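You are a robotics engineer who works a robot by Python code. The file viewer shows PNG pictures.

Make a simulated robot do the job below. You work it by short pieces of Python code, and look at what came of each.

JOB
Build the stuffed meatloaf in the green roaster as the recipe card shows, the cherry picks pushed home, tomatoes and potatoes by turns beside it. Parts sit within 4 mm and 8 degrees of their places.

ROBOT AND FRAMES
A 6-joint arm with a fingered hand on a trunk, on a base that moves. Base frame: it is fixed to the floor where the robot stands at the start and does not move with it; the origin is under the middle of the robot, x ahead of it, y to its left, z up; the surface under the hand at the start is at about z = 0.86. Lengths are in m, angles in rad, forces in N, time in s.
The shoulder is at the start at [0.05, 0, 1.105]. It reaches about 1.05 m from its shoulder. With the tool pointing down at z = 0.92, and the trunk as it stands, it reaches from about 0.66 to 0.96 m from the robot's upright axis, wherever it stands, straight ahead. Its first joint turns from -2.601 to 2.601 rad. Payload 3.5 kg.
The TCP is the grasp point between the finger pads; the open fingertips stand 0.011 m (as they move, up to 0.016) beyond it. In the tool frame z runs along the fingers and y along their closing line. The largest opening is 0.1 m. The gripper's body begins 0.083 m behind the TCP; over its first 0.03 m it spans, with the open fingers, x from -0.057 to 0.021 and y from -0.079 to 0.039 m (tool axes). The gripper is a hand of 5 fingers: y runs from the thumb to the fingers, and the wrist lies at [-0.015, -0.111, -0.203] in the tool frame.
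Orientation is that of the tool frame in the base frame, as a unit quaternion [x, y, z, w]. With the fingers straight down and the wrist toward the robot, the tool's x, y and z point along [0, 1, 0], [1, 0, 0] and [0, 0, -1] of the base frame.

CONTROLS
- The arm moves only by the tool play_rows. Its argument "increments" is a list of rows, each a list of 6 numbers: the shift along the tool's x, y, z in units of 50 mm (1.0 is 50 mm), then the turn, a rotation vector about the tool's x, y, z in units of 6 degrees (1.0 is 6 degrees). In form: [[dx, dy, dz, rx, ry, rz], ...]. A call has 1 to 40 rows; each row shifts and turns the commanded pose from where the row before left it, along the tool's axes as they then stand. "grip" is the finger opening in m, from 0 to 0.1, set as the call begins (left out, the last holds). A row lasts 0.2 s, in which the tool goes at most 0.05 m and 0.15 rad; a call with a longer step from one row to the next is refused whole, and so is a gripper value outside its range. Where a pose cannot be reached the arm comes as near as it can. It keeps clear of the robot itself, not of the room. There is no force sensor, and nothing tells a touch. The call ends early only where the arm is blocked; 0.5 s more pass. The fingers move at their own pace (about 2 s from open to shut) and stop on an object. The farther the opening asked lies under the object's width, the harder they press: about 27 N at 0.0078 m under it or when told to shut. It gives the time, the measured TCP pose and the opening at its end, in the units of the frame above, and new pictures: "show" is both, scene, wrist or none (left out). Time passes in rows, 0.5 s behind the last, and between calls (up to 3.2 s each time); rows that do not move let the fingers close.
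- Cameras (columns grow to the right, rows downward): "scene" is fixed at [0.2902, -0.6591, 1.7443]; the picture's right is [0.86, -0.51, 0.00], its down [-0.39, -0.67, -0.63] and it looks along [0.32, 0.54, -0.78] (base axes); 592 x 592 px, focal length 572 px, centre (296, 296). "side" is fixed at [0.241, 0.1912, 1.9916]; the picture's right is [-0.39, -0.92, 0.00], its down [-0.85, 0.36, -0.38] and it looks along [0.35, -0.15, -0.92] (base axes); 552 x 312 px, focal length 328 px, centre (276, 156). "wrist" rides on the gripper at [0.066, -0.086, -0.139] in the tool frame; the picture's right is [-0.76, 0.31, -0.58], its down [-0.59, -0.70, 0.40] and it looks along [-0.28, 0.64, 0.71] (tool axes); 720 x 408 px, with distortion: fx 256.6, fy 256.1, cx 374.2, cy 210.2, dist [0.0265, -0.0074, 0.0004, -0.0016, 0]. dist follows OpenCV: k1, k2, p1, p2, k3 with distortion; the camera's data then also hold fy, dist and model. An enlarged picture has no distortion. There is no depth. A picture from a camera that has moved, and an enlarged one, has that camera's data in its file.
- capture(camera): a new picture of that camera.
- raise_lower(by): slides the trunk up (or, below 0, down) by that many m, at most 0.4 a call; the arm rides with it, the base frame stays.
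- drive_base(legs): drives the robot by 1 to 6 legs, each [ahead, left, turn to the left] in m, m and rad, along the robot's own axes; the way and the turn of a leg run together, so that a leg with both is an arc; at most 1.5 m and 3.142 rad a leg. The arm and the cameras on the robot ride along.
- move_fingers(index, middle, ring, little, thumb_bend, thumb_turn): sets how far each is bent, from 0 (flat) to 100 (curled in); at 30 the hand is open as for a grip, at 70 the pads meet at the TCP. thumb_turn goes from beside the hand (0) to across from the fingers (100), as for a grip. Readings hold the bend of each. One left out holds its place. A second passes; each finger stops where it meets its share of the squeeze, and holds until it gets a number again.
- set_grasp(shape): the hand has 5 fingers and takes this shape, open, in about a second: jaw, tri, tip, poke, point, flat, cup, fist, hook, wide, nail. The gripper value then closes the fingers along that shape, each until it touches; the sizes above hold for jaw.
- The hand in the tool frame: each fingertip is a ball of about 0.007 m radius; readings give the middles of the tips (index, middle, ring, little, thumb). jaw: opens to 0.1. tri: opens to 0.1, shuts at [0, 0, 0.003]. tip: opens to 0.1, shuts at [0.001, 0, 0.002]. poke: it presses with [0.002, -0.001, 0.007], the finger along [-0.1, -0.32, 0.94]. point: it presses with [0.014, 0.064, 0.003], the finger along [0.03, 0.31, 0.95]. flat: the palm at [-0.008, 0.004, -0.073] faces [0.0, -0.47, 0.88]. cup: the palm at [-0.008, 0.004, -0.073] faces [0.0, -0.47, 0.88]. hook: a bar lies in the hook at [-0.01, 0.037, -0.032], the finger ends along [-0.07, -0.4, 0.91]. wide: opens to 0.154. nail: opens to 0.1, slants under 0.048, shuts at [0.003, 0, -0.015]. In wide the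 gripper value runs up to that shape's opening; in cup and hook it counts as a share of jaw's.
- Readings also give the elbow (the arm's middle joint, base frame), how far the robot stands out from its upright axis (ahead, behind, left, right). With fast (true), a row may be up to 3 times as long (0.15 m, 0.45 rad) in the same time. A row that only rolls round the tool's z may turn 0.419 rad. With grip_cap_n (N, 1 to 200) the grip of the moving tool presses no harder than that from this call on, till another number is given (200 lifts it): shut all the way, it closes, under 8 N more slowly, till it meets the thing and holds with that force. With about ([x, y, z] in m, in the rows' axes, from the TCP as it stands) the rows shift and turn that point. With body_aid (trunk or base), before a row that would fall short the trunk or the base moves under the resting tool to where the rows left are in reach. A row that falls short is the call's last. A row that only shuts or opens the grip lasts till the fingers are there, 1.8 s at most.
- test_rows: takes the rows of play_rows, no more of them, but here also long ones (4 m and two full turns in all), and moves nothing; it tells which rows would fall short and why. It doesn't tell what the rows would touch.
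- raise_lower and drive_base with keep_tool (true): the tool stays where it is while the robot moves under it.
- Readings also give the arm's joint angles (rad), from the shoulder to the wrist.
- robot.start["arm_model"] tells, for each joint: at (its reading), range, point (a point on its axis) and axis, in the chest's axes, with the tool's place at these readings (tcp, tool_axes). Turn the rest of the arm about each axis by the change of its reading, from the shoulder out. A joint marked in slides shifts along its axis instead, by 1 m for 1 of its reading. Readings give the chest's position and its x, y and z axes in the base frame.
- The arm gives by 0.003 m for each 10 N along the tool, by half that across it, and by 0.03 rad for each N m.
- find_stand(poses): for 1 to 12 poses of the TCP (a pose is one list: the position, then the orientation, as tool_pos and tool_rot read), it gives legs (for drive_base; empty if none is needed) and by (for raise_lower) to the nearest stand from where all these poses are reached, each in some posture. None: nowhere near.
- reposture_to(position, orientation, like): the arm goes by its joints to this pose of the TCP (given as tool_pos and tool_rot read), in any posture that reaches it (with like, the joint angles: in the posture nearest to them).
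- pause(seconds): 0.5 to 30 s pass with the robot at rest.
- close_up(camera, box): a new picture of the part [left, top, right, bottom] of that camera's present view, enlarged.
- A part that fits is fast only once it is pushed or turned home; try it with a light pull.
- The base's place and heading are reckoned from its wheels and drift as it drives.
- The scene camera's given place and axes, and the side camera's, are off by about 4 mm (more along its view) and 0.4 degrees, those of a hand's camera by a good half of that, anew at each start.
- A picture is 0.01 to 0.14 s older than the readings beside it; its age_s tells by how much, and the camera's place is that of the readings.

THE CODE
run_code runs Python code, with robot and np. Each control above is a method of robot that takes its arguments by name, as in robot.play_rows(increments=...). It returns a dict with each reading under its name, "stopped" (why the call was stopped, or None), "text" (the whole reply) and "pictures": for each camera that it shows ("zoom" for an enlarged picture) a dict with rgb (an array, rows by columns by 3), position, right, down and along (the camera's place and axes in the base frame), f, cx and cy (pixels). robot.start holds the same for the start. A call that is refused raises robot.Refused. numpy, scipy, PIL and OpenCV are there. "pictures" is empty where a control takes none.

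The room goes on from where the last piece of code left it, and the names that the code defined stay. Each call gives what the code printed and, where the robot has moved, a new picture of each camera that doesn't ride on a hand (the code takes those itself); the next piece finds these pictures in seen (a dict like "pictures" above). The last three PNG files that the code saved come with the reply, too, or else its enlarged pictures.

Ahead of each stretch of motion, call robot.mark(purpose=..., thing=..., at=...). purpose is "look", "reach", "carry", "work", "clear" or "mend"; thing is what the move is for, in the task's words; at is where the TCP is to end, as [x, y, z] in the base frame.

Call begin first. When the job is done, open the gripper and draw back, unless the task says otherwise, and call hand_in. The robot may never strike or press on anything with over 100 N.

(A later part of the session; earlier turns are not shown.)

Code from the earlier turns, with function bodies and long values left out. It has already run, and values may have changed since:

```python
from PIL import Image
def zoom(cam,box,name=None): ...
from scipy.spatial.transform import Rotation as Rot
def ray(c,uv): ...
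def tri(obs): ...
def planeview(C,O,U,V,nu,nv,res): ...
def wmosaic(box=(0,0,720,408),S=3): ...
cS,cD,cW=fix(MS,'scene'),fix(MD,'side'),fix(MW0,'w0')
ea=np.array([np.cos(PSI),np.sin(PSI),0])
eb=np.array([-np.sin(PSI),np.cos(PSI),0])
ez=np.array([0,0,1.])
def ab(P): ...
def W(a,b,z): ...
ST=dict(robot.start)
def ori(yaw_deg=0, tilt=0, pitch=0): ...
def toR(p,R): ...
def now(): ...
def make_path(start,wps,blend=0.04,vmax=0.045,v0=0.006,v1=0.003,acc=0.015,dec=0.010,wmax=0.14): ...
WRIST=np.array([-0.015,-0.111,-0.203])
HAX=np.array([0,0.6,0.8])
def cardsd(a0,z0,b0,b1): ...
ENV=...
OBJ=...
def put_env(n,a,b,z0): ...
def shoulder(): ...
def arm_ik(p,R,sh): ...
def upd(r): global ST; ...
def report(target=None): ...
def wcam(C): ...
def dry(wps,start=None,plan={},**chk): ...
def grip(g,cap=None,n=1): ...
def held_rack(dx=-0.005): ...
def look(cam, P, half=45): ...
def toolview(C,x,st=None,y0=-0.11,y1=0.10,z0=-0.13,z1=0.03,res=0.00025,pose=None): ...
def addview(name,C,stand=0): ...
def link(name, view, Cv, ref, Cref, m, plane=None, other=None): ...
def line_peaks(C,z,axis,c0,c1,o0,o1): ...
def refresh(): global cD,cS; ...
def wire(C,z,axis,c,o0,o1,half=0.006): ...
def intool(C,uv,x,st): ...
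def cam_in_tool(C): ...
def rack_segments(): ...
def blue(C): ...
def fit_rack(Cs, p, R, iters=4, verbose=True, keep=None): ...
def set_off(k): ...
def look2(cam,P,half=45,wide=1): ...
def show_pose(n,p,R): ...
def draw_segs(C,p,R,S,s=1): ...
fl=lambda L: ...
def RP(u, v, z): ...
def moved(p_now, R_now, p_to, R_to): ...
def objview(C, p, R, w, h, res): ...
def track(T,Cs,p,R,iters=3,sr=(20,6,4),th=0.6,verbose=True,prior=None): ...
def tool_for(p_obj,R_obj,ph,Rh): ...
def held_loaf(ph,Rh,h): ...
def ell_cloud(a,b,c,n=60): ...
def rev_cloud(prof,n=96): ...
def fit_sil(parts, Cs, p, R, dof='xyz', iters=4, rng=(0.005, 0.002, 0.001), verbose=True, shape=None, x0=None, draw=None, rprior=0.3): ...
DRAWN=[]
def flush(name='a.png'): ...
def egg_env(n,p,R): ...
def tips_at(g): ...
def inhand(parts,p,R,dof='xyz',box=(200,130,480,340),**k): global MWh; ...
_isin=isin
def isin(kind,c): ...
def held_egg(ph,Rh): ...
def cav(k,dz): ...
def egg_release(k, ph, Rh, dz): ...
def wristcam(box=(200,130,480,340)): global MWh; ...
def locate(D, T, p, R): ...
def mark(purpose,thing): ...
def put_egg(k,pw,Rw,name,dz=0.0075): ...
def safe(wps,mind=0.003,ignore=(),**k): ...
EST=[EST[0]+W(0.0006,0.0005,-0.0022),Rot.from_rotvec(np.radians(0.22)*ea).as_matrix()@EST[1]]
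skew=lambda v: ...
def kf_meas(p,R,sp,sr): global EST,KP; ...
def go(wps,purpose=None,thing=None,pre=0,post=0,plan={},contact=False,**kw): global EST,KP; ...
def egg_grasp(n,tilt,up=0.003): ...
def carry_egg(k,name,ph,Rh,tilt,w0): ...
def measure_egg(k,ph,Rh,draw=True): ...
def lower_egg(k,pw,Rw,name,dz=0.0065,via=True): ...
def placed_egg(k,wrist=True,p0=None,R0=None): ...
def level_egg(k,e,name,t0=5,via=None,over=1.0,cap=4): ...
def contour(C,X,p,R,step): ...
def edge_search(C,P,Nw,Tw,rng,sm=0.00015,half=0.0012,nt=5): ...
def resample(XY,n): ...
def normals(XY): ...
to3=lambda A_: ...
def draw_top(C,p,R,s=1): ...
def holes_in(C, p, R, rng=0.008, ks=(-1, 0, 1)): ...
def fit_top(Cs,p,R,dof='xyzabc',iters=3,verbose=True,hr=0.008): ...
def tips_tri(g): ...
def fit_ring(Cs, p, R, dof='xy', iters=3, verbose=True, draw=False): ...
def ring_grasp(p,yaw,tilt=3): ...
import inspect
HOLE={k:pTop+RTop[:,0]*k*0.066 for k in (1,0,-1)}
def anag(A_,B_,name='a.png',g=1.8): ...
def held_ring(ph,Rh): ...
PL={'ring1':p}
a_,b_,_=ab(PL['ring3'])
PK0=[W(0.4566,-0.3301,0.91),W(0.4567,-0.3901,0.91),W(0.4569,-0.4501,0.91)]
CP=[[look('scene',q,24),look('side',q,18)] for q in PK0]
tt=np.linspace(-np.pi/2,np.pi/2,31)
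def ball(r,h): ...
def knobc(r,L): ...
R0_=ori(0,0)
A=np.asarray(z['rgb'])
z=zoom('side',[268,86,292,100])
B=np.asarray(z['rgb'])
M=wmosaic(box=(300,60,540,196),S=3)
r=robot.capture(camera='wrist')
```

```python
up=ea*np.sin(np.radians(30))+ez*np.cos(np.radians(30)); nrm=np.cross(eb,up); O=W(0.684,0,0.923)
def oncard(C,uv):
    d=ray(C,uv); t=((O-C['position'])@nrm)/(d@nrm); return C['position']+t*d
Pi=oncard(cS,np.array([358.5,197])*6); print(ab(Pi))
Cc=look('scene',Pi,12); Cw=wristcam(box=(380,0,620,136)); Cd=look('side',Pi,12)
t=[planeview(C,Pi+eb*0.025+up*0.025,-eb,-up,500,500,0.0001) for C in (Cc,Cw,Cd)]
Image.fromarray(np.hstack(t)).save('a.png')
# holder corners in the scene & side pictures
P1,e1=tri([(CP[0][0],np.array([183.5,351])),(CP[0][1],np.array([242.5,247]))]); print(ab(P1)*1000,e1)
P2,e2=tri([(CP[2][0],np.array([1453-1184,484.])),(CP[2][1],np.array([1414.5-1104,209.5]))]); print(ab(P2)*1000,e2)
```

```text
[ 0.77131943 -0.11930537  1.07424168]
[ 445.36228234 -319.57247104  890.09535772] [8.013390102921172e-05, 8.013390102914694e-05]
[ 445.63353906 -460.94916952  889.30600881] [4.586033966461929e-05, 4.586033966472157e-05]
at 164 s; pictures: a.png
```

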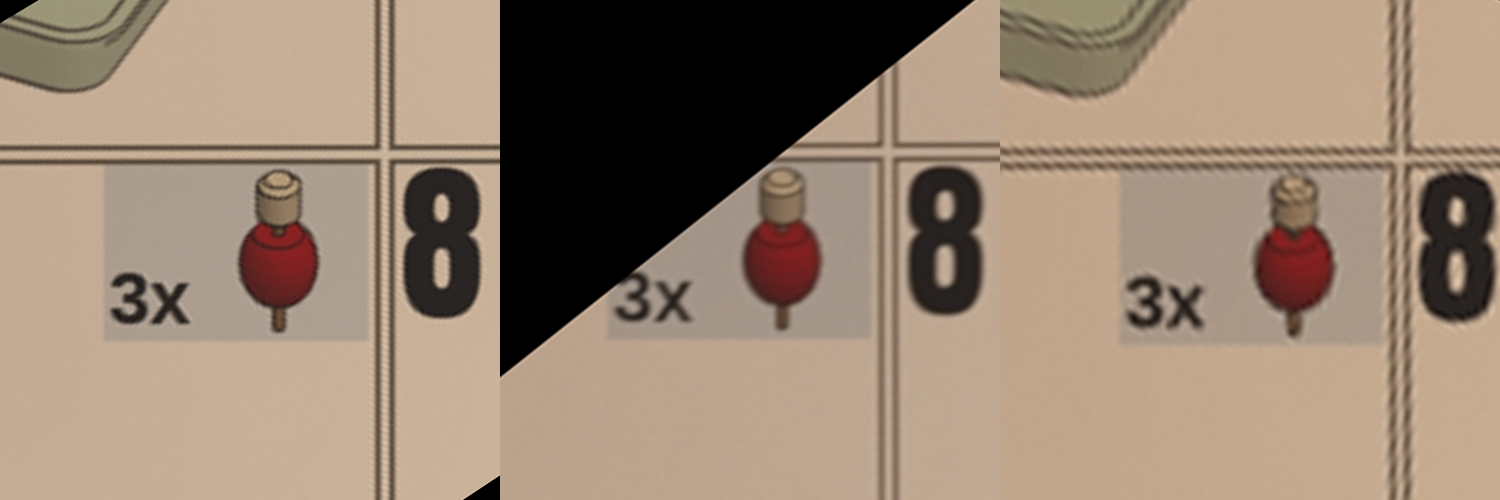

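```python
KNOB=knobc(0.00595,0.0114)
PK=[W(0.4562,-0.3307,0.9182),W(0.4564,-0.3905,0.9182),W(0.4565,-0.4504,0.9182)]   # bottom middle of the knob
sh=shoulder()
for i in range(3):
    print(i,[ (y,np.round(arm_ik(PK[i]+ez*0.007,ori(y,0),sh),3).tolist()) for y in (50,60,70,80,90)])
for k in (1,0,-1):
    print(k,[ (y,np.round(arm_ik(HOLE[k]+ez*0.05,ori(y,0),sh),3).tolist()) for y in (50,60,70,80,90)])
def tips_tip(g):
    y=g/2+0.007
    return [[0.002,y,0.002],[-0.012,-0.014,-0.033],[-0.028,-0.0141,-0.0338],[-0.04,-0.0128,-0.0421],[0.0,-y-0.001,0.0027]]
p0,R0=EST
s1=(p0+ez*0.045+ea*0.004,R0)
dry([s1],show=4)
wps=[(W(0.565,-0.17,1.02),ori(28,1),0.1),(W(0.50,-0.30,1.005),ori(75,0),0.06),(PK[0]+ez*0.06,ori(85,0),0.03),(PK[0]+ez*0.024,ori(85,0))]
dry(wps,start=s1,tips=tips_tip(0.1),show=6);dry(wps,start=s1,tips=tips_tip(0.03),show=6);
```

```text
0 [(50, [0.446, 1.41]), (60, [0.466, 1.513]), (70, [0.485, 1.615]), (80, [0.504, 1.712]), (90, [0.522, 1.806])]
1 [(50, [0.471, 1.477]), (60, [0.49, 1.58]), (70, [0.509, 1.679]), (80, [0.528, 1.774]), (90, [0.545, 1.864])]
2 [(50, [0.501, 1.538]), (60, [0.52, 1.639]), (70, [0.539, 1.736]), (80, [0.557, 1.828]), (90, [0.573, 1.915])]
1 [(50, [0.556, 1.184]), (60, [0.568, 1.248]), (70, [0.583, 1.327]), (80, [0.6, 1.416]), (90, [0.619, 1.512])]
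0 [(50, [0.534, 1.228]), (60, [0.548, 1.301]), (70, [0.564, 1.386]), (80, [0.582, 1.479]), (90, [0.601, 1.576])]
-1 [(50, [0.52, 1.28]), (60, [0.535, 1.361]), (70, [0.553, 1.451]), (80, [0.571, 1.546]), (90, [0.59, 1.643])]
rows 4 reach 0.503..0.514 j5 1.30 | top-middle 1.0@0; ring3-thumb 1.8@0; ring2-thumb 27.9@0; bottom-middle 43.0@0
rows 17 reach 0.493..0.533 j5 1.82 | pick2-thumb 1.0@17; pick1-middle 35.5@17; ring3-thumb 39.6@1; holder-thumb 42.0@17; pick3-thumb 44.2@17; top-thumb 46.0@0
rows 17 reach 0.493..0.533 j5 1.82 | pick1-thumb 8.1@17; pick2-thumb 19.6@17; ring3-thumb 36.0@0; holder-thumb 42.0@17; pot1-index 42.7@17; ring2-thumb 45.4@0
at 164 s; pictures: none, as the robot has not moved
```

```python
p0,R0=EST
go([(p0+ez*0.016-ea*0.002,R0,0.01),(p0+ez*0.048+ea*0.003-eb*0.004,R0)],'clear','pineapple ring 3',plan=dict(v0=0.005,v1=0.008,vmax=0.025))
Rk=ori(85,0)
robot.mark(purpose='reach',thing='cherry pick 1',at=[float(v) for v in toR(PK[0]+ez*0.024,Rk)[0].round(4)])
upd(robot.set_grasp(shape='tip')); print(np.round(np.array(ST['fingertips'])*1000,1).tolist(),ST['bend'],ST['grip_width'])
wps=[(W(0.565,-0.17,1.02),ori(28,1),0.1),(W(0.50,-0.30,1.005),ori(75,0),0.06),(PK[0]+ez*0.06,Rk,0.03),(PK[0]+ez*0.024,Rk)]
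safe(wps,0.005,tips=tips_tip(0.03),show=4)
go(wps,'reach','cherry pick 1',grip=0.026); report(tuple(EST)); print(np.round(np.array(ST['fingertips'])*1000,1).tolist(),ST['bend'])
Dw=wristcam(); Cs=[look('scene',PK[0]+ez*0.01,35),look('side',PK[0]+ez*0.01,25)]
Image.fromarray(np.clip(Dw['rgb']*1.5,0,255).astype(np.uint8)).save('a.png')
Image.fromarray(np.hstack([Cs[0]['rgb'],np.pad(Cs[1]['rgb'],((0,280),(0,0),(0,0)))])).save('b.png')
```

```text
t 164.8 tcp [ 544.2  -94.7 1015.9] grip 0.0738 err mm [-1.5  0.8 -0.1] deg [0.25 0.04 0.09] stopped None chest z 1.1048
[[0.6, 55.3, 0.4], [-8.8, -9.3, -25.6], [-24.3, -17.3, -40.8], [-32.7, -15.6, -49.5], [0.7, -57.9, 3.6]] [31.0, 87.0, 94.0, 96.0, 29.0, 98.0] 0.0992
rows 17 reach 0.493..0.533 j5 1.82 | pick1-thumb 8.1@17; pick2-thumb 19.6@17; ring3-thumb 39.0@0; holder-thumb 42.0@17
t 168.4 tcp [ 518.4 -256.  1009.7] grip 0.0231 err mm [62.2 74.7 67.5] deg [ -0.05  -0.58 -24.54] stopped None chest z 1.1042
!!! off plan: t: 168.4
tool_pos: [0.5389, -0.2087, 1.0097]
tool_rot: [0.211, 0.977, 0.0, 0.005]
grip_width: 0.0231
shape: tip
bend: [57.0, 91.0, 94.0, 96.0, 60.0, 100.0]
fingertips: [[-0.0006, 0.0205, 0.0049], [-0.0083, -0.0113, -0.0319], [-0.0243, -0.0173, -0.0408], [-0.0327, -0.0156, -0.0495], [-0.0002, -0.0209, 0.0027]]
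joint angles: [0.082, 1.778, 0.0, 0.037, 0.6, -1.532, -1.178]
elbow: [0.4083, -0.3069, 1.1902]
out of reach, approached as far as the arm can: row 11 (row 11: the arm would meet the robot's body; short by 0.004 m and 0.017 rad)
joints allow a turn about the tool's z of: [0.175, 0.0]
trunk travel left (down, up): [-0.6, 0.11]
robot x, y, heading: [-0.0501, -0.2723, 0.001]
stands out: [0.
t 168.4 tcp [ 518.4 -256.  1009.7] grip 0.0231 err mm [0. 0. 0.] deg [0. 0. 0.] stopped None chest z 1.1042
[[-0.6, 20.5, 4.9], [-8.3, -11.3, -31.9], [-24.3, -17.3, -40.8], [-32.7, -15.6, -49.5], [-0.2, -20.9, 2.7]] [57.0, 91.0, 94.0, 96.0, 60.0, 100.0]
at 168 s; pictures: scene, side, a.png, b.png
```

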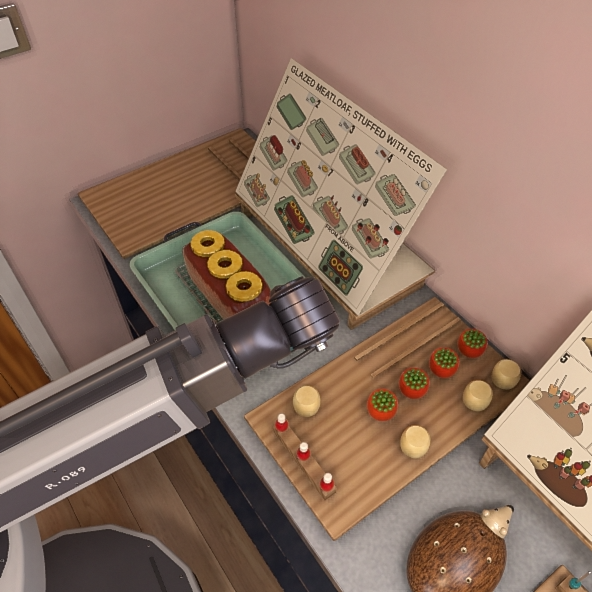

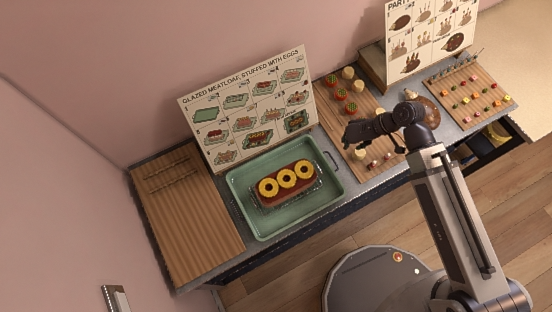

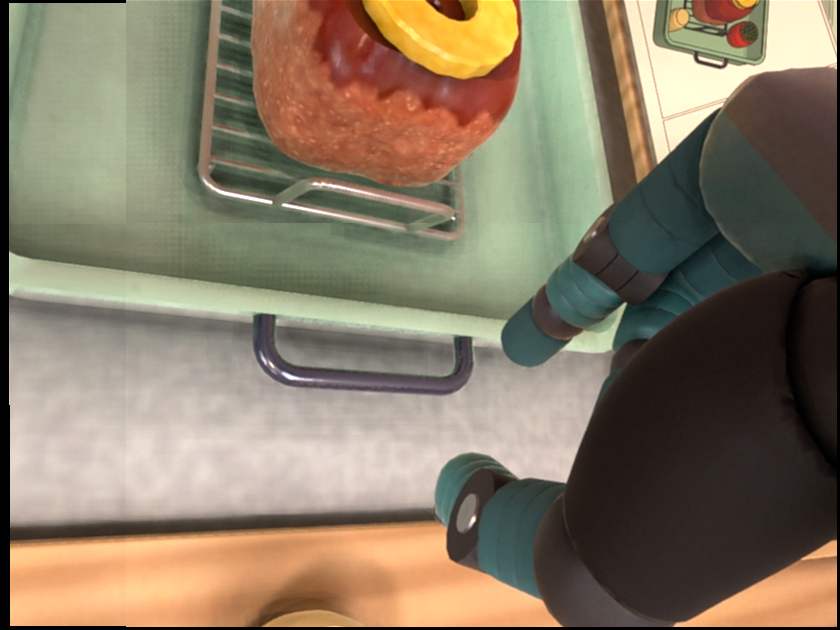

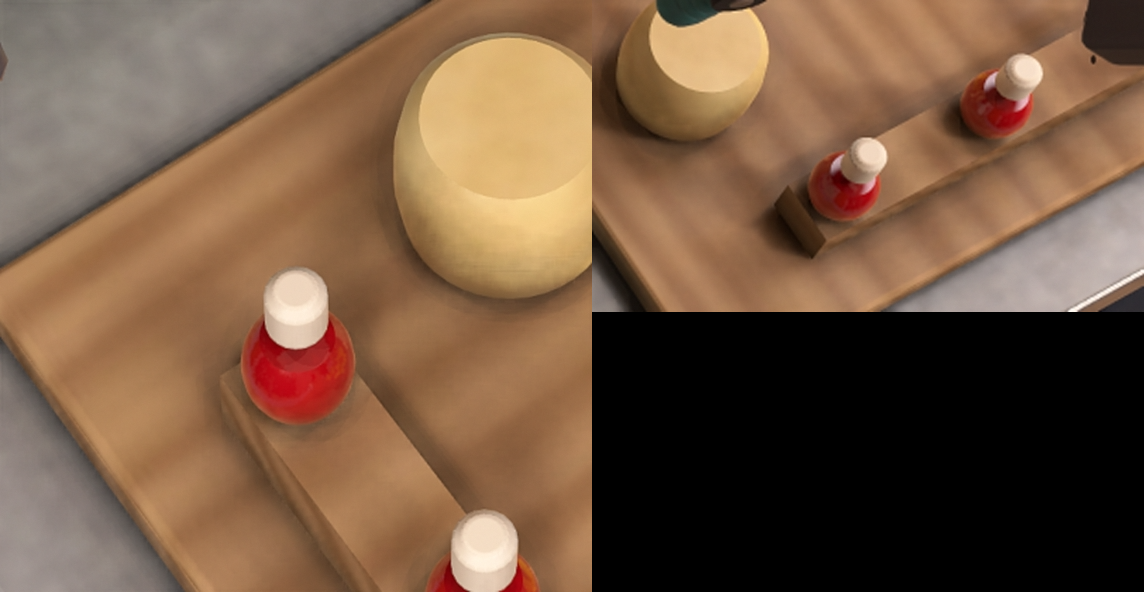

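```python
def tst(poses,full=False):
    path=[tuple(EST)]+[(p,R) for p,R,*_ in poses]; rows=[]
    for (p0,R0),(p1,R1) in zip(path[:-1],path[1:]):
        rows.append([float(v) for v in np.r_[R0.T@(p1-p0)/0.05,Rot.from_matrix(R0.T@R1).as_rotvec()/np.radians(6)]])
    r=robot.test_rows(increments=rows)
    return r if full else r['text']
print(tst([(PK[0]+ez*0.007,ori(85,0))],True))
print(tst([(PK[0]+ez*0.007,ori(40,0))]))
print(tst([(HOLE[1]+ez*0.05,ori(60,0))]))
```

```text
{'stopped': None, 'text': "would fall short: row 1 (row 1: the arm would meet the robot's body; short by 0.127 m and 0.419 rad; the last pose is in reach with the trunk moved by 0.05 m; with body_aid the robot looks for a place from which the rows are in reach)\nfingertips at the last pose, as now bent (base frame): [[0.485, -0.271, 0.921], [0.494, -0.302, 0.957], [0.509, -0.308, 0.966], [0.518, -0.307, 0.974], [0.485, -0.312, 0.922]]", 'would fall short': "row 1 (row 1: the arm would meet the robot's body; short by 0.127 m and 0.419 rad; the last pose is in reach with the trunk moved by 0.05 m; with body_aid the robot looks for a place from which the rows are in reach)", 'fingertips at the last pose, as now bent (base frame)': [[0.485, -0.271, 0.921], [0.494, -0.302, 0.957], [0.509, -0.308, 0.966], [0.518, -0.307, 0.974], [0.485, -0.312, 0.922]], 'pictures': {}}
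would fall short: row 1 (row 1: joint 3 at its end (1 is at the shoulder); short by 0.082 m and 0.227 rad; the last pose is in reach with the trunk moved by -0.2 m; with body_aid the robot looks for a place from which the rows are in reach)
fingertips at the last pose, as now bent (base frame): [[0.499, -0.277, 0.921], [0.484, -0.305, 0.957], [0.49, -0.32, 0.966], [0.497, -0.326, 0.974], [0.47, -0.306, 0.922]]
every row is in reach
fingertips at the last pose, as now bent (base frame): [[0.544, 0.104, 1.002], [0.539, 0.072, 1.038], [0.55, 0.06, 1.047], [0.559, 0.058, 1.055], [0.527, 0.067, 1.003]]
at 168 s; pictures: scene, side
```

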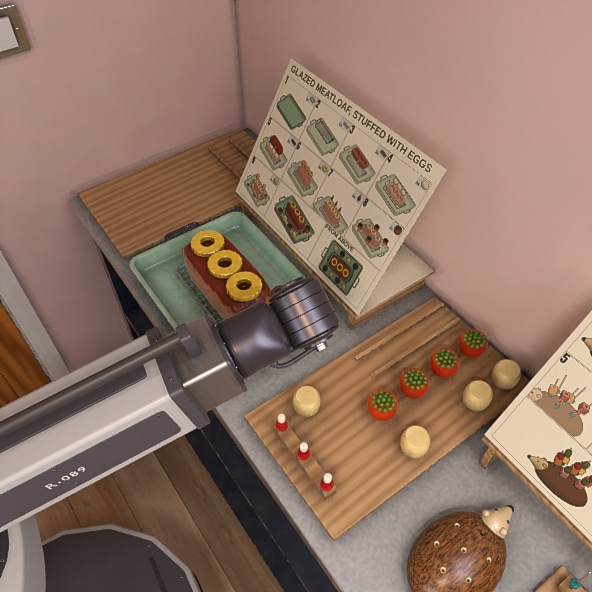

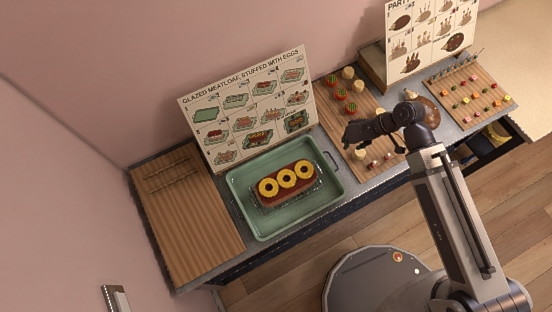

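```python
import re
sh=shoulder(); print(ab(sh))
HX=np.array([1.,0,0]); HY=np.cross(HAX,HX)
def wrist_angles(p,R):
    w=p+R@WRIST; d=w-sh; D=np.linalg.norm(d); u=R.T@(d/D)
    return D,np.arccos(u@HAX),np.arctan2(-u@HX,u@HY)
print(wrist_angles(*EST), ST['joint angles'])
def first_fail(poses):
    r=tst(poses,True)
    if 'would fall short' not in r: return None,''
    s=r['would fall short']; m=re.search(r'row (\d+): ([^;]*)',s); return int(m.group(1)),m.group(2)
def at_w(w,R): return (w-R@WRIST,R)
p0,R0=EST; w0=p0+R0@WRIST
res={}
for D,el in ((0.50,0.05),(0.56,0.05),(0.68,0.0)):
    u=np.cos(el)*ea+np.sin(el)*ez; w=sh+u*D
    for yaw in (-110,-90,-75,-60,-45,45,55,65,75,90,110):
        route=[at_w(w0+ea*0.02,ori(40,0)),at_w(w0*0.5+w*0.5+ea*0.02,ori(20,0)),at_w(w,ori(0,0))]
        # lean the hand about the axis square to the forearm and the hand, from little bend to much
        Rg=ori(yaw,0); ax=np.cross(u,Rg@HAX); ax/=np.linalg.norm(ax); j=np.arccos(u@Rg@HAX)
        js=np.r_[0.9,np.arange(1.2,2.02,0.03)]
        Rs_=[Rot.from_rotvec(ax*(jj-j)).as_matrix()@Rg for jj in js]
        route+=[at_w(w,R) for R in Rs_]
        k,why=first_fail(route)
        print(D,yaw,'j5 upright %.2f phi %.2f'%(j,wrist_angles(*at_w(w,Rg))[2]),'ok' if k is None else ('fails at row %d'%k if k<4 else 'fails at j5 %.2f'%js[k-4]),why)
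```

```text
[-0.02150157 -0.27138218  1.10423542]
(np.float64(0.5155209667691654), np.float64(1.5352454620542009), np.float64(1.1790617060491309)) [0.082, 1.778, 0.0, 0.037, 0.6, -1.532, -1.178]
0.5 -110 j5 upright 1.82 phi -1.82 ok 
0.5 -90 j5 upright 1.61 phi -1.54 ok 
0.5 -75 j5 upright 1.46 phi -1.33 ok 
0.5 -60 j5 upright 1.31 phi -1.11 ok 
0.5 -45 j5 upright 1.18 phi -0.87 ok 
0.5 45 j5 upright 1.18 phi 0.87 fails at j5 1.86 the arm would meet the robot's body
0.5 55 j5 upright 1.26 phi 1.03 fails at j5 1.65 the arm would meet the robot's body
0.5 65 j5 upright 1.36 phi 1.18 fails at j5 1.56 the arm would meet the robot's body
0.5 75 j5 upright 1.46 phi 1.33 fails at j5 1.53 the arm would meet the robot's body
0.5 90 j5 upright 1.61 phi 1.54 fails at j5 1.62 the arm would meet the robot's body
0.5 110 j5 upright 1.82 phi 1.82 fails at j5 1.83 the arm would meet the robot's body
0.56 -110 j5 upright 1.82 phi -1.82 ok 
0.56 -90 j5 upright 1.61 phi -1.54 ok 
0.56 -75 j5 upright 1.46 phi -1.33 ok 
0.56 -60 j5 upright 1.31 phi -1.11 ok 
0.56 -45 j5 upright 1.18 phi -0.87 ok 
0.56 45 j5 upright 1.18 phi 0.87 fails at j5 1.86 the arm would meet the robot's body
0.56 55 j5 upright 1.26 phi 1.03 fails at j5 1.65 the arm would meet the robot's body
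0.56 65 j5 upright 1.36 phi 1.18 fails at j5 1.56 the arm would meet the robot's body
0.56 75 j5 upright 1.46 phi 1.33 fails at j5 1.53 the arm would meet the robot's body
0.56 90 j5 upright 1.61 phi 1.54 fails at j5 1.62 the arm would meet the robot's body
0.56 110 j5 upright 1.82 phi 1.82 fails at j5 1.83 the arm would meet the robot's body
0.68 -110 j5 upright 1.78 phi -1.85 ok 
0.68 -90 j5 upright 1.57 phi -1.57 ok 
0.68 -75 j5 upright 1.41 phi -1.36 ok 
0.68 -60 j5 upright 1.27 phi -1.14 ok 
0.68 -45 j5 upright 1.13 phi -0.90 ok 
0.68 45 j5 upright 1.13 phi 0.90 fails at j5 1.83 the arm would meet the robot's body
0.68 55 j5 upright 1.22 phi 1.06 fails at j5 1.65 the arm would meet the robot's body
0.68 65 j5 upright 1.31 phi 1.21 fails at j5 1.56 the arm would meet the robot's body
0.68 75 j5 upright 1.41 phi 1.36 fails at j5 1.56 the arm would meet the robot's body
0.68 90 j5 upright 1.57 phi 1.57 fails at j5 1.65 the arm would meet the robot's body
0.68 110 j5 upright 1.78 phi 1.85 fails at j5 1.86 the arm would meet the robot's body
at 168 s; pictures: scene, side
```

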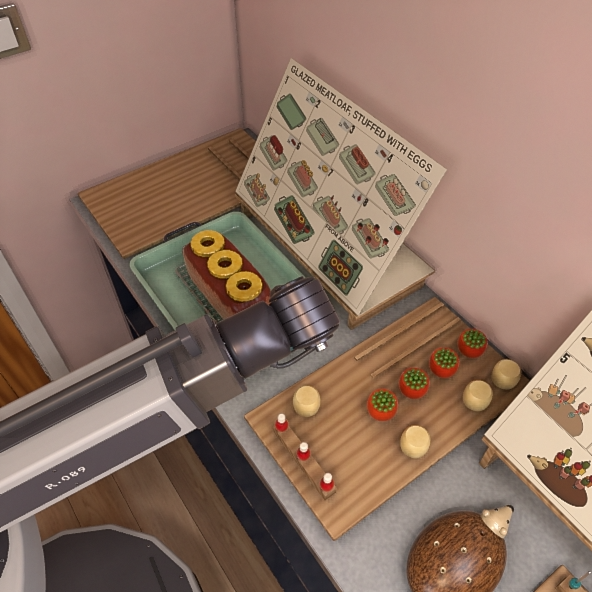

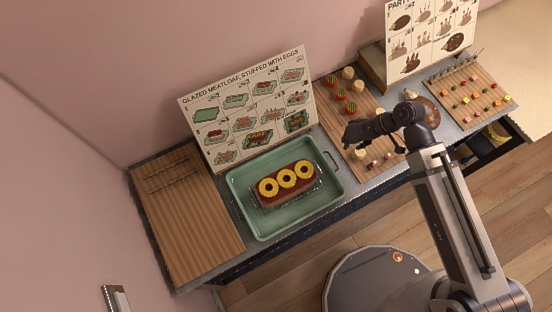

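```python
def wrist_angles(p,R,sh_=None):
    s=sh if sh_ is None else sh_
    w=p+R@WRIST; d=w-s; D=np.linalg.norm(d); u=R.T@(d/D)
    return D,np.arccos(u@HAX),np.arctan2(-u@HX,u@HY)
def lim(phi): return np.interp(phi,[0.75,0.87,1.03,1.18,1.33,1.54,1.82,2.05],[2.0,1.83,1.62,1.53,1.50,1.59,1.80,2.0])
def arm_ik(p,R,sh):
    D,j,phi=wrist_angles(p,R,sh); return D,j+2.0-lim(phi)     # second value: bend, counted against 2.0
def rng_ok(P,s,tilt=0,pitch=0):
    ys=np.arange(-130,131,5); ok=[]
    for y in ys:
        D,j=arm_ik(P,ori(y,tilt,pitch),s); ok.append(0.488<D<0.803 and j<1.96)
    out=[];st=None
    for y,o in zip(list(ys)+[999],ok+[False]):
        if o and st is None: st=y
        if not o and st is not None: out.append((int(st),int(prev))); st=None
        prev=y
    return out
print({k:(ab(v)*1000).round(1) if not isinstance(v,(tuple,list)) else v for k,v in OBJ.items()} if isinstance(OBJ,dict) else OBJ)
VEG={'tom1':(615.4,-395.0),'tom2':(687.1,-394.8),'tom3':(758.8,-394.7),'tom4':(830.6,-394.5),'pot1':(517.6,-315.3),'pot2':(617.4,-475.8),'pot3':(760.9,-475.4),'pot4':(832.7,-475.3)}
for dz in (0,0.06,0.10):
    s=sh+ez*dz; print('trunk +',dz)
    for i in range(3): print('  pick',i+1,rng_ok(PK[i]+ez*0.007,s),rng_ok(PK[i]+ez*0.03,s),rng_ok(PK[i]+ez*0.08,s))
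    for k in (1,0,-1): print('  hole',k,rng_ok(HOLE[k]+ez*0.033,s),rng_ok(HOLE[k]+ez*0.07,s))
    for n,(a_,b_) in VEG.items(): print('  ',n,rng_ok(W(a_/1000,b_/1000,0.89),s),rng_ok(W(a_/1000,b_/1000,0.95),s))
    for u in (0.092,-0.092):
        for v in (0.1115,0.037,-0.037,-0.1115): print('   place',u,v,rng_ok(RP(u,v,0.882),s),rng_ok(RP(u,v,0.97),s))
```

```text
{'rack': (0.7750017199999999, 0.31849385), 'bottom': (0.48070194, 0.31759924), 'top': (0.63271932, 0.31010964), 'egg1': (0.6857897, -0.31265077), 'egg2': (0.7573896999999999, -0.31245745), 'egg3': (0.8288897, -0.3122644), 'ring1': (0.61170664, -0.32055084), 'ring2': (0.53605646, -0.38885549999999997), 'ring3': (0.53144324, -0.47376846), 'pick1': (0.45662665999999996, -0.33006960999999996), 'pick2': (0.45675866, -0.39006960999999996), 'pick3': (0.45689065999999995, -0.45006960999999995), 'tom1': (0.6153705399999999, -0.39504139), 'tom2': (0.68707054, -0.39484779999999997), 'tom3': (0.75877054, -0.39465421), 'tom4': (0.83057054, -0.39446035), 'pot1': (0.51759454, -0.31530491), 'pot2': (0.6174483, -0.47583625999999996), 'pot3': (0.7609483, -0.47544881), 'pot4': (0.8327483, -0.47525494999999995)}
trunk + 0
  pick 1 [(-120, -105)] [(-115, -105)] [(-105, -100)]
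  pick 2 [(-125, -105), (100, 100)] [(-120, -105)] [(-110, -100)]
  pick 3 [(-130, -105), (95, 95)] [(-130, -100)] [(-120, -100)]
  hole 1 [(-75, 85)] [(-70, 85)]
  hole 0 [(-80, 80)] [(-75, 80)]
  hole -1 [(-85, 0), (20, 75)] [(-80, 70)]
   tom1 [(-130, 110)] [(-120, 50)]
   tom2 [(-130, 110)] [(-125, 55)]
   tom3 [(-105, 75)] [(-105, 55)]
   tom4 [(-70, 35)] [(-70, 35)]
   pot1 [(-125, -70), (45, 115)] [(-115, -70), (45, 55)]
   pot2 [(-130, 105)] [(-130, 45)]
   pot3 [(-105, 60)] [(-100, 50)]
   pot4 [(-65, 20)] [(-65, 20)]
   place 0.092 0.1115 [(-95, 130)] [(-80, 90)]
   place 0.092 0.037 [(-100, 130)] [(-85, 85)]
   place 0.092 -0.037 [(-105, 130)] [(-90, 80)]
   place 0.092 -0.1115 [(-110, 130)] [(-95, 70)]
   place -0.092 0.1115 [(-85, 5), (55, 130)] [(-70, 10), (50, 95)]
   place -0.092 0.037 [(-90, -30), (80, 130)] [(-75, -30), (75, 90)]
   place -0.092 -0.037 [(-95, -55), (90, 130)] [(-80, -55)]
   place -0.092 -0.1115 [(-105, -75), (95, 130)] [(-85, -75)]
trunk + 0.06
  pick 1 [(-130, -105), (75, 120)] [(-125, -105), (75, 115)] [(-115, -105)]
  pick 2 [(-130, -105), (60, 110)] [(-130, -105), (60, 105)] [(-120, -105)]
  pick 3 [(-130, -100), (45, 105)] [(-130, -105), (45, 100)] [(-130, -100)]
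  hole 1 [(-85, 95)] [(-80, 90)]
  hole 0 [(-90, 90)] [(-85, 85)]
  hole -1 [(-95, -15), (35, 80)] [(-90, -10), (30, 75)]
   tom1 [(-130, 120)] [(-130, 110)]
   tom2 [(-130, 115)] [(-130, 110)]
   tom3 [(-105, 70)] [(-105, 75)]
   tom4 [(-65, 35)] [(-70, 35)]
   pot1 [(-130, -70), (45, 130)] [(-125, -70), (45, 115)]
   pot2 [(-130, 115)] [(-130, 105)]
   pot3 [(-100, 55)] [(-105, 60)]
   pot4 [(-60, 20)] [(-65, 20)]
   place 0.092 0.1115 [(-90, 130)] [(-90, 105)]
   place 0.092 0.037 [(-110, 130)] [(-95, 95), (130, 130)]
   place 0.092 -0.037 [(-115, 130)] [(-100, 90), (125, 130)]
   place 0.092 -0.1115 [(-120, 130)] [(-105, 85), (115, 130)]
   place -0.092 0.1115 [(-95, 15), (45, 130)] [(-80, 5), (55, 110)]
   place -0.092 0.037 [(-100, -30), (75, 130)] [(-85, -30), (80, 100)]
   place -0.092 -0.037 [(-110, -55), (85, 130)] [(-90, -55), (90, 95), (130, 130)]
   place -0.092 -0.1115 [(-120, -75), (90, 130)] [(-100, -75), (120, 130)]
trunk + 0.1
  pick 1 [(-130, -100), (70, 130)] [(-130, -105), (75, 125)] [(-125, -105), (75, 110)]
  pick 2 [(-130, -100), (60, 120)] [(-130, -105), (60, 115)] [(-130, -105), (60, 105)]
  pick 3 [(-130, -100), (45, 115)] [(-130, -100), (45, 110)] [(-130, -105), (45, 100)]
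  hole 1 [(-90, 130)] [(-85, 95)]
  hole 0 [(-95, 130)] [(-90, 90)]
  hole -1 [(-100, -15), (35, 130)] [(-95, -15), (35, 80)]
   tom1 [(-130, 130)] [(-130, 115)]
   tom2 [(-130, 110)] [(-130, 115)]
   tom3 [(-105, 70)] [(-105, 75)]
   tom4 [(-65, 35)] [(-70, 35)]
   pot1 [(-130, -65), (40, 130)] [(-130, -70), (45, 125)]
   pot2 [(-130, 120)] [(-130, 110)]
   pot3 [(-100, 55)] [(-100, 60)]
   pot4 [(-60, 15)] [(-65, 20)]
   place 0.092 0.1115 [(-90, 130)] [(-95, 130)]
   place 0.092 0.037 [(-115, 130)] [(-100, 130)]
   place 0.092 -0.037 [(-120, 130)] [(-105, 130)]
   place 0.092 -0.1115 [(-130, 130)] [(-110, 130)]
   place -0.092 0.1115 [(-105, 130)] [(-85, 5), (55, 130)]
   place -0.092 0.037 [(-115, -25), (70, 130)] [(-90, -30), (80, 130)]
   place -0.092 -0.037 [(-120, -50), (80, 130)] [(-100, -55), (90, 130)]
   place -0.092 -0.1115 [(-130, -70), (85, 130)] [(-105, -75), (95, 130)]
at 168 s; pictures: none, as the robot has not moved
```

```python
robot.mark(purpose='reach',thing='cherry pick 1',at=[float(v) for v in toR(PK[0]+ez*0.024,ori(82,0))[0].round(4)])
pb=[EST[0].copy(),EST[1].copy()]
r=upd(robot.raise_lower(by=0.10,keep_tool=True)); print(r['text'])
p,R=now(); print((ab(p-pb[0])*1000).round(1),np.degrees(Rot.from_matrix(R@pb[1].T).as_rotvec()).round(2))
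EST=[p,R]; KP=np.diag([0.001**2]*3+[np.radians(0.3)**2]*3)
sh=shoulder(); print(ab(sh),wrist_angles(*EST))
Rk=ori(82,0)
wps=[(W(0.485,-0.305,0.995),ori(76,0),0.04),(PK[0]+ez*0.055,Rk,0.03),(PK[0]+ez*0.024,Rk)]
dry(wps,show=4); print(tst(make_path(tuple(EST),wps)[1:]+[(PK[0]+ez*0.005,Rk)]))
```

```text
t: 170.4
tool_pos: [0.5398, -0.2075, 1.0074]
tool_rot: [0.213, 0.977, -0.003, 0.003]
grip_width: 0.0268
shape: tip
bend: [58.0, 91.0, 94.0, 96.0, 60.0, 100.0]
fingertips: [[-0.0006, 0.0205, 0.0049], [-0.0083, -0.0113, -0.0319], [-0.0243, -0.0173, -0.0408], [-0.0327, -0.0156, -0.0495], [-0.0002, -0.0209, 0.0027]]
joint angles: [0.08, 1.585, 0.0, 0.026, 0.611, -1.374, -1.285]
elbow: [0.408, -0.3086, 1.2093]
trunk travel left (down, up): [-0.7, 0.01]
robot x, y, heading: [-0.0501, -0.2723, -0.001]
stands out: [0.652, 0.328, 0.31, 0.31]
chest position: [-0.0473, -0.2717, 1.2048]
chest axes: [[1.0, -0.0026, 0.0007], [0.0026, 1.0, -0.0006], [-0.0007, 0.0006, 1.0]]
[ 1.   1.1 -2.3] [-0.29  0.3  -0.23]
[-0.02073236 -0.27064847  1.20483542] (np.float64(0.5047411847169686), np.float64(1.371003965007735), np.float64(1.2848927494909015))
rows 7 reach 0.505..0.513 j5 1.94 | pick1-index 5.2@7; pick2-thumb 21.1@7; pot1-index 38.0@7; holder-index 41.5@7
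every row is in reach
fingertips at the last pose, as now bent (base frame): [[0.485, -0.27, 0.92], [0.493, -0.301, 0.956], [0.507, -0.308, 0.965], [0.516, -0.307, 0.973], [0.483, -0.31, 0.921]]
at 170 s; pictures: scene, side
```

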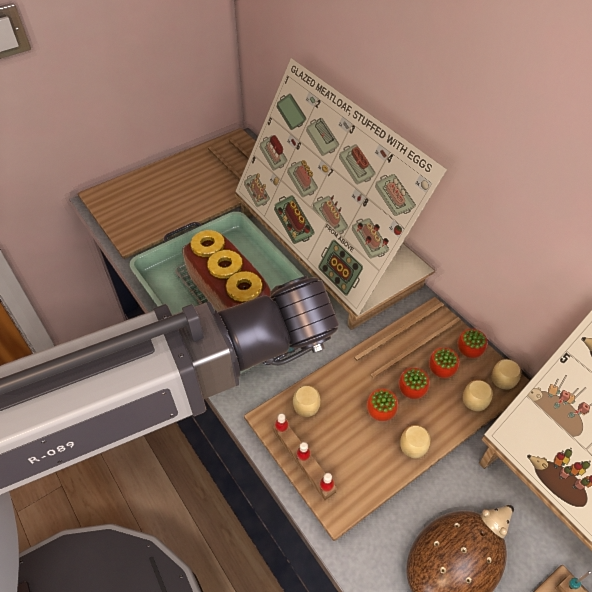

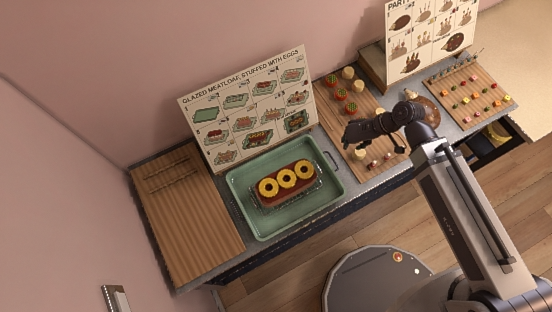

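```python
def safe(wps,mind=0.003,ignore=(),**k):
    lst,d0,d1,j=dry(wps,**k); m=min(v[0] for n,v in lst if n not in ignore)
    assert m>mind and d0>0.484 and d1<0.807 and j<1.995,(m,d0,d1,j)
    if 'start' not in k:
        r=tst(make_path(tuple(EST),wps,**k.get('plan',{}))[1:],True); assert 'would fall short' not in r,r['text']
go(wps,'reach','cherry pick 1'); report(tuple(EST)); print(np.round(np.array(ST['fingertips'])*1000,1).tolist(),ST['bend'])
Dw=wristcam(); Cs=[look('scene',PK[0]+ez*0.01,35),look('side',PK[0]+ez*0.01,25)]
pk,_=fit_sil([(KNOB,'knob')],[Dw],PK[0],R0_,'xy',draw=True,rng=(0.004,0.002,0.001)); print('knob by wrist',(ab(pk)*1000).round(1),(ab(PK[0])*1000).round(1))
flush('c.png')
Image.fromarray(np.clip(Dw['rgb']*1.5,0,255).astype(np.uint8)).save('a.png')
Image.fromarray(np.hstack([Cs[0]['rgb'],np.pad(Cs[1]['rgb'],((0,280),(0,0),(0,0)))])).save('b.png')
```

```text
t 172.7 tcp [ 456.7 -331.7  942. ] grip 0.0268 err mm [ 0.5 -1.  -0.2] deg [ 0.09 -0.24 -0.15] stopped None chest z 1.2048
t 172.7 tcp [ 456.7 -331.7  942. ] grip 0.0268 err mm [ 0.2 -0.5 -0. ] deg [ 0.08 -0.14 -0.14] stopped None chest z 1.2048
[[-0.6, 20.5, 4.9], [-8.3, -11.3, -31.9], [-24.3, -17.3, -40.8], [-32.7, -15.6, -49.5], [-0.2, -20.9, 2.7]] [58.0, 91.0, 94.0, 96.0, 60.0, 100.0]
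n [40] med 0.01  knob by wrist [ 455.9 -331.6  918.2] [ 456.2 -330.7  918.2]
at 173 s; pictures: scene, side, c.png, a.png, b.png
```

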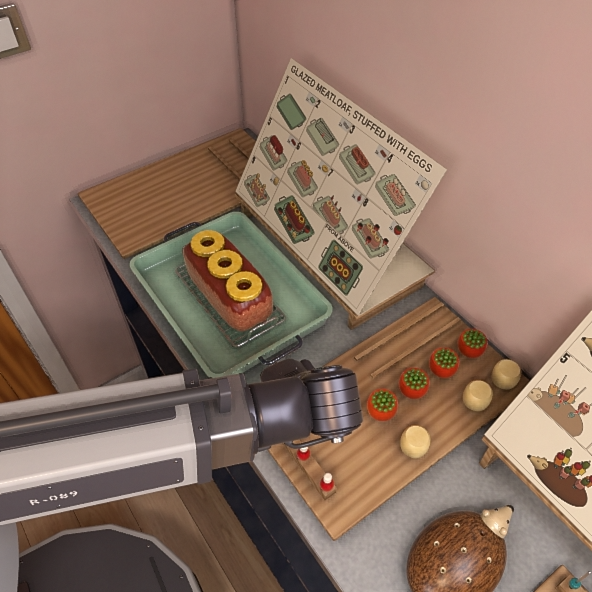

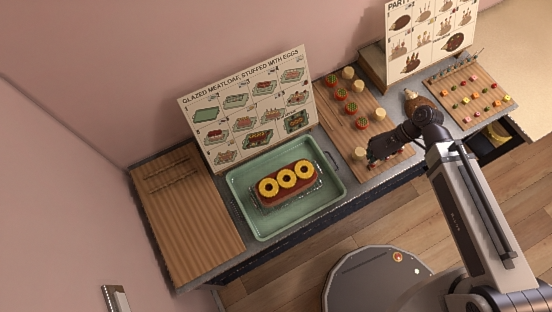

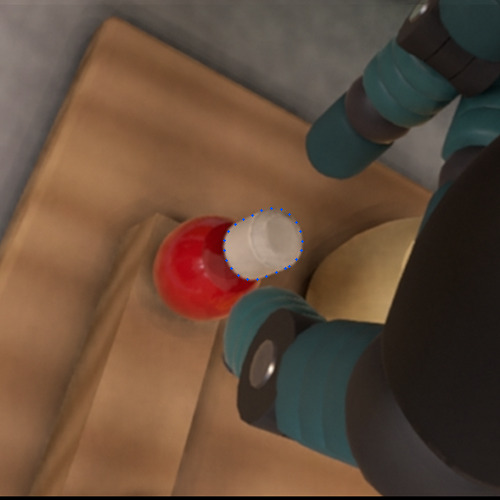

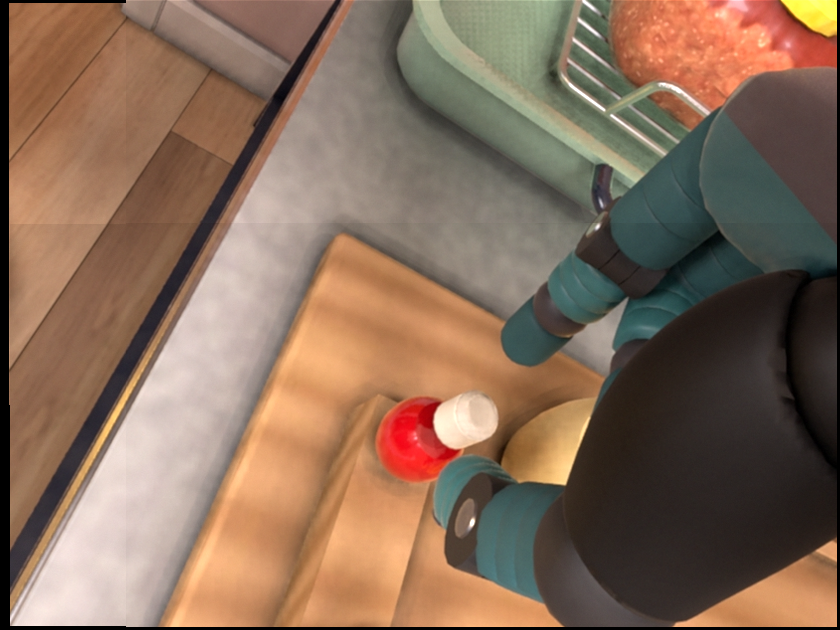

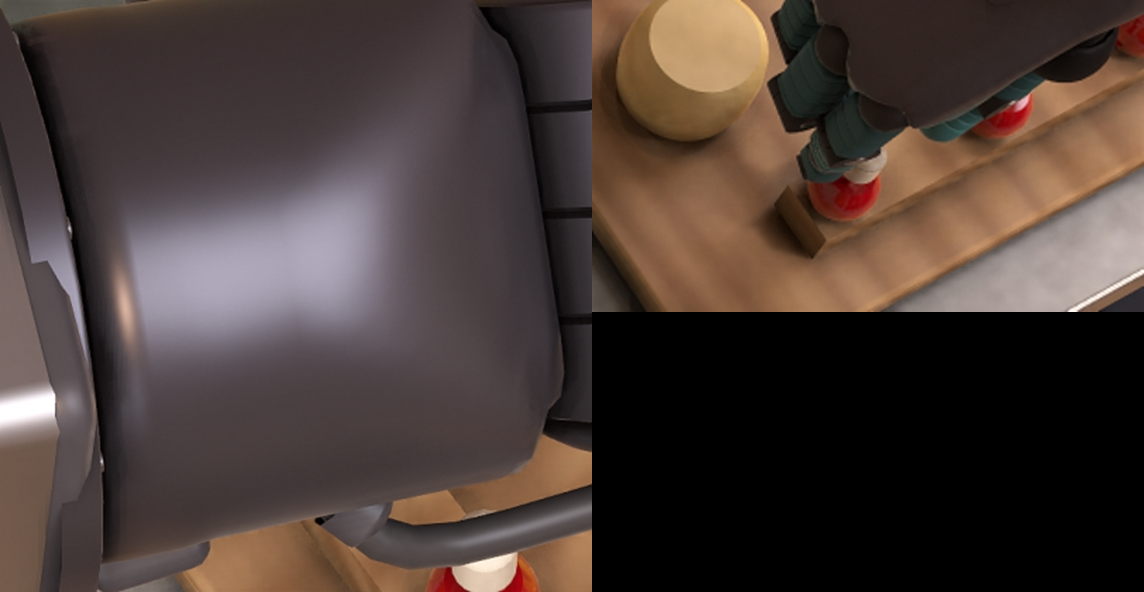

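```python
pkm=(pk*0.75+PK[0]*0.25)
pg=pkm+ez*0.0081-Rk[:,0]*0.0000-Rk[:,1]*0.0002
go([(pg,Rk)],'reach','cherry pick 1',plan=dict(vmax=0.01,v0=0.005,v1=0.0015,dec=0.003)); report(tuple(EST))
D0=wristcam((280,170,440,330)); M0=MWh
CHERRY=ball(0.0105,0.0122)
pk,_=fit_sil([(KNOB,'knob')],[D0],PK[0],R0_,'xy',draw=True,rng=(0.003,0.0015,0.001)); print('knob by wrist',(ab(pk)*1000).round(1),'in tool',(EST[1].T@(pk-EST[0])*1000).round(1))
flush('c.png')
```

```text
t 173.6 tcp [ 455.6 -331.5  927.7] grip 0.0268 err mm [-0.3  0.1  1.4] deg [ 0.09 -0.24 -0.15] stopped None chest z 1.2048
t 173.6 tcp [ 455.6 -331.5  927.7] grip 0.0268 err mm [-0.2  0.1  0.9] deg [ 0.09 -0.21 -0.1 ] stopped None chest z 1.2048
n [39] med 0.05  knob by wrist [ 456.7 -332.5  918.2] in tool [-1.  -0.8  8.6]
at 174 s; pictures: scene, side, c.png
```

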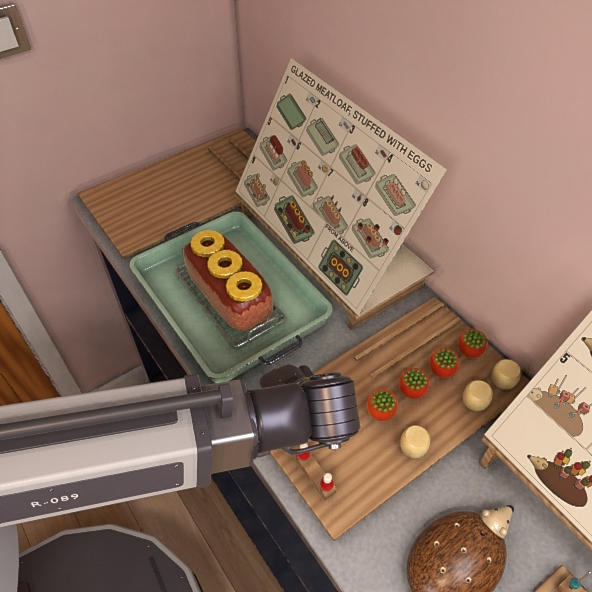

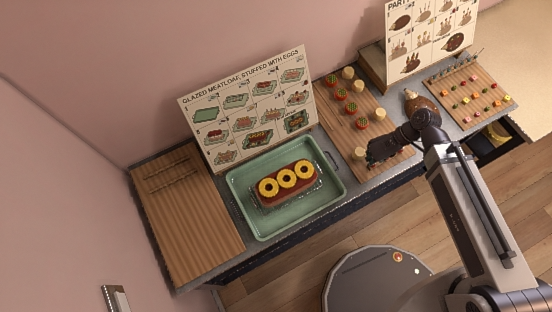

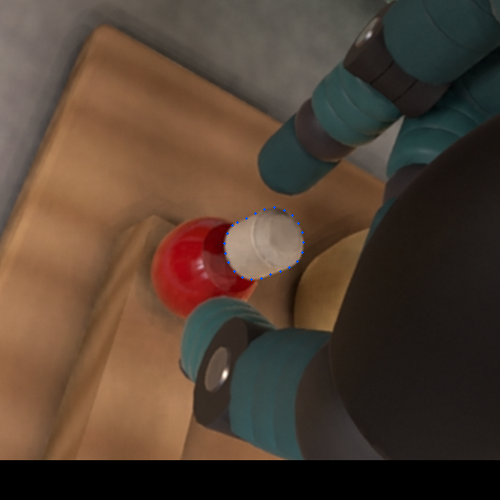

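```python
p0,R0=EST
go([(p0+R0@np.array([-0.001,-0.0008,0.0004]),R0)],'reach','cherry pick 1',grip=0.018)
print(np.round(np.array(ST['fingertips'])*1000,1).tolist())
D0=wristcam((280,170,440,330)); M0=MWh
pk,_=fit_sil([(KNOB,'knob')],[D0],pk,R0_,'xy',draw=True,rng=(0.003,0.0015,0.001)); print('knob by wrist',(ab(pk)*1000).round(1),'in tool',(EST[1].T@(pk-EST[0])*1000).round(1))
grip(0.0,12)
D1=wristcam((280,170,440,330)); M1=MWh
pk,_=fit_sil([(KNOB,'knob')],[D1],pk,R0_,'xy',draw=True,rng=(0.003,0.0015,0.001)); print('knob by wrist',(ab(pk)*1000).round(1),'in tool',(EST[1].T@(pk-EST[0])*1000).round(1))
DRAWN[:]=[np.hstack(DRAWN)]; flush('c.png'); anag(M0,M1,'a.png')
```

```text
t 174.3 tcp [ 455.8 -332.6  927.2] grip 0.0223 err mm [-0.9 -0.1  0.8] deg [ 0.26  0.24 -0.1 ] stopped None chest z 1.2048
[[-0.5, 15.8, 3.6], [-9.0, -12.4, -33.3], [-24.3, -17.3, -40.8], [-32.7, -15.6, -49.5], [0.3, -16.2, 1.7]]
n [34] med 0.03  knob by wrist [ 456.8 -331.4  918.2] in tool [-0.2  1.1  8.4]
t 175.8 tcp [ 456.  -332.2  927.6] grip 0.0116 err mm [-0.5  0.3  1. ] deg [ 0.21  0.17 -0.08] stopped None chest z 1.2048
  tips [[0.9, 13.8, 3.4], [-9.0, -15.2, -40.3], [-23.0, -19.3, -48.8], [-30.9, -18.4, -57.5], [0.8, -8.0, 1.3]] [65.0, 96.0, 98.0, 100.0, 67.0, 100.0]
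n [17] med 0.02  knob by wrist [ 456.4 -331.1  918.2] in tool [0.3 1.4 8.4]
at 176 s; pictures: scene, side, c.png, a.png
```

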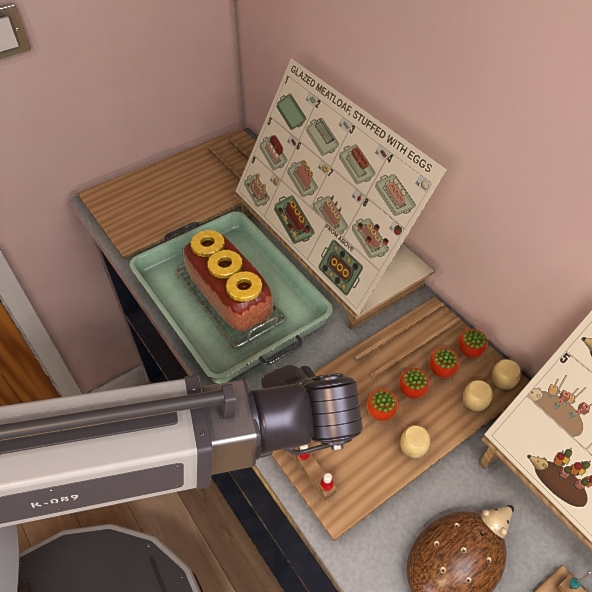

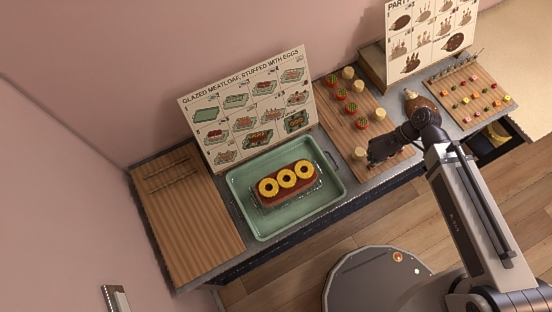

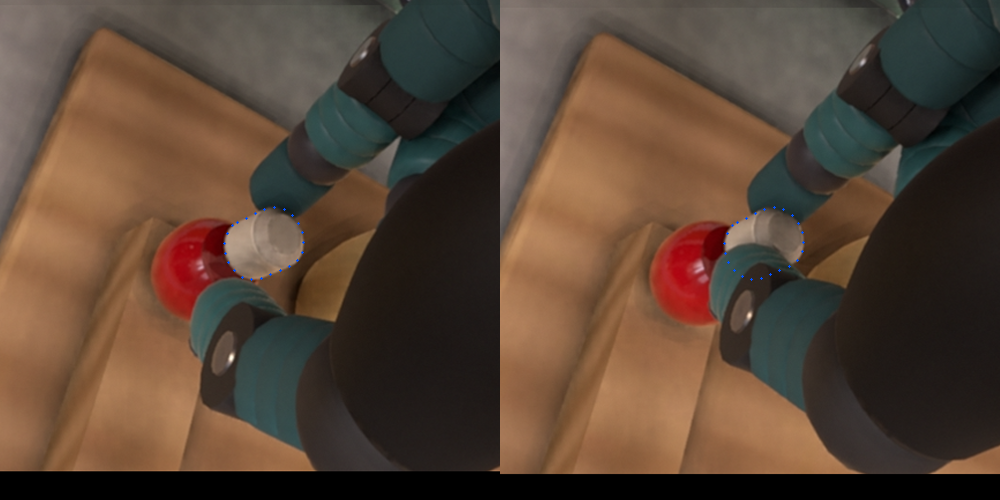

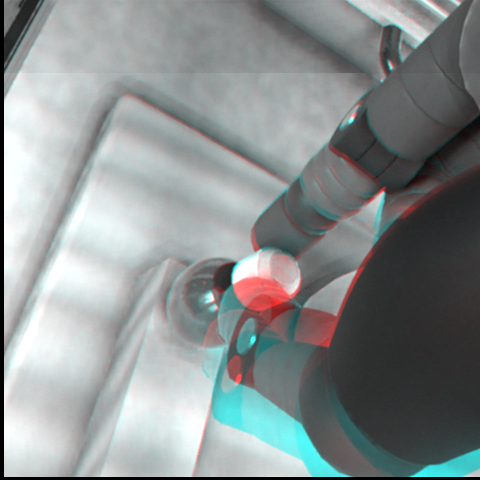

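```python
p0,R0=EST; ENV.pop('pick1')
go([(p0+ez*0.026,R0)],'carry','cherry pick 1',plan=dict(vmax=0.010,v0=0.002,v1=0.006,acc=0.002)); report(tuple(EST)); print(np.round(np.array(ST['fingertips'])*1000,1).tolist())
D2=wristcam((280,170,440,330)); M2=MWh
anag(M1,M2,'a.png')
q=EST[0]-ez*0.03
Cs=[look('scene',q,24),look('side',q,18)]
def w6():
    p=zoom('wrist',[300.,234.,420.,302.]); return np.asarray(p['rgb'])
Image.fromarray(np.vstack([np.clip(w6()*1.6,0,255).astype(np.uint8),np.pad(Cs[1]['rgb'],((0,0),(0,168),(0,0)))])).save('b.png')
```

```text
t 177.3 tcp [ 456.9 -333.4  952.4] grip 0.0156 err mm [ 0.4 -0.9 -0.2] deg [ 0.21  0.17 -0.08] stopped None chest z 1.2048
t 177.3 tcp [ 456.9 -333.4  952.4] grip 0.0156 err mm [ 0.3 -0.7 -0.1] deg [ 0.18  0.14 -0.07] stopped None chest z 1.2048
[[1.7, 13.5, 3.5], [-9.0, -15.8, -49.3], [-22.9, -18.5, -54.5], [-32.4, -17.8, -63.1], [0.6, -7.0, 2.3]]
at 177 s; pictures: scene, side, a.png, b.png
```

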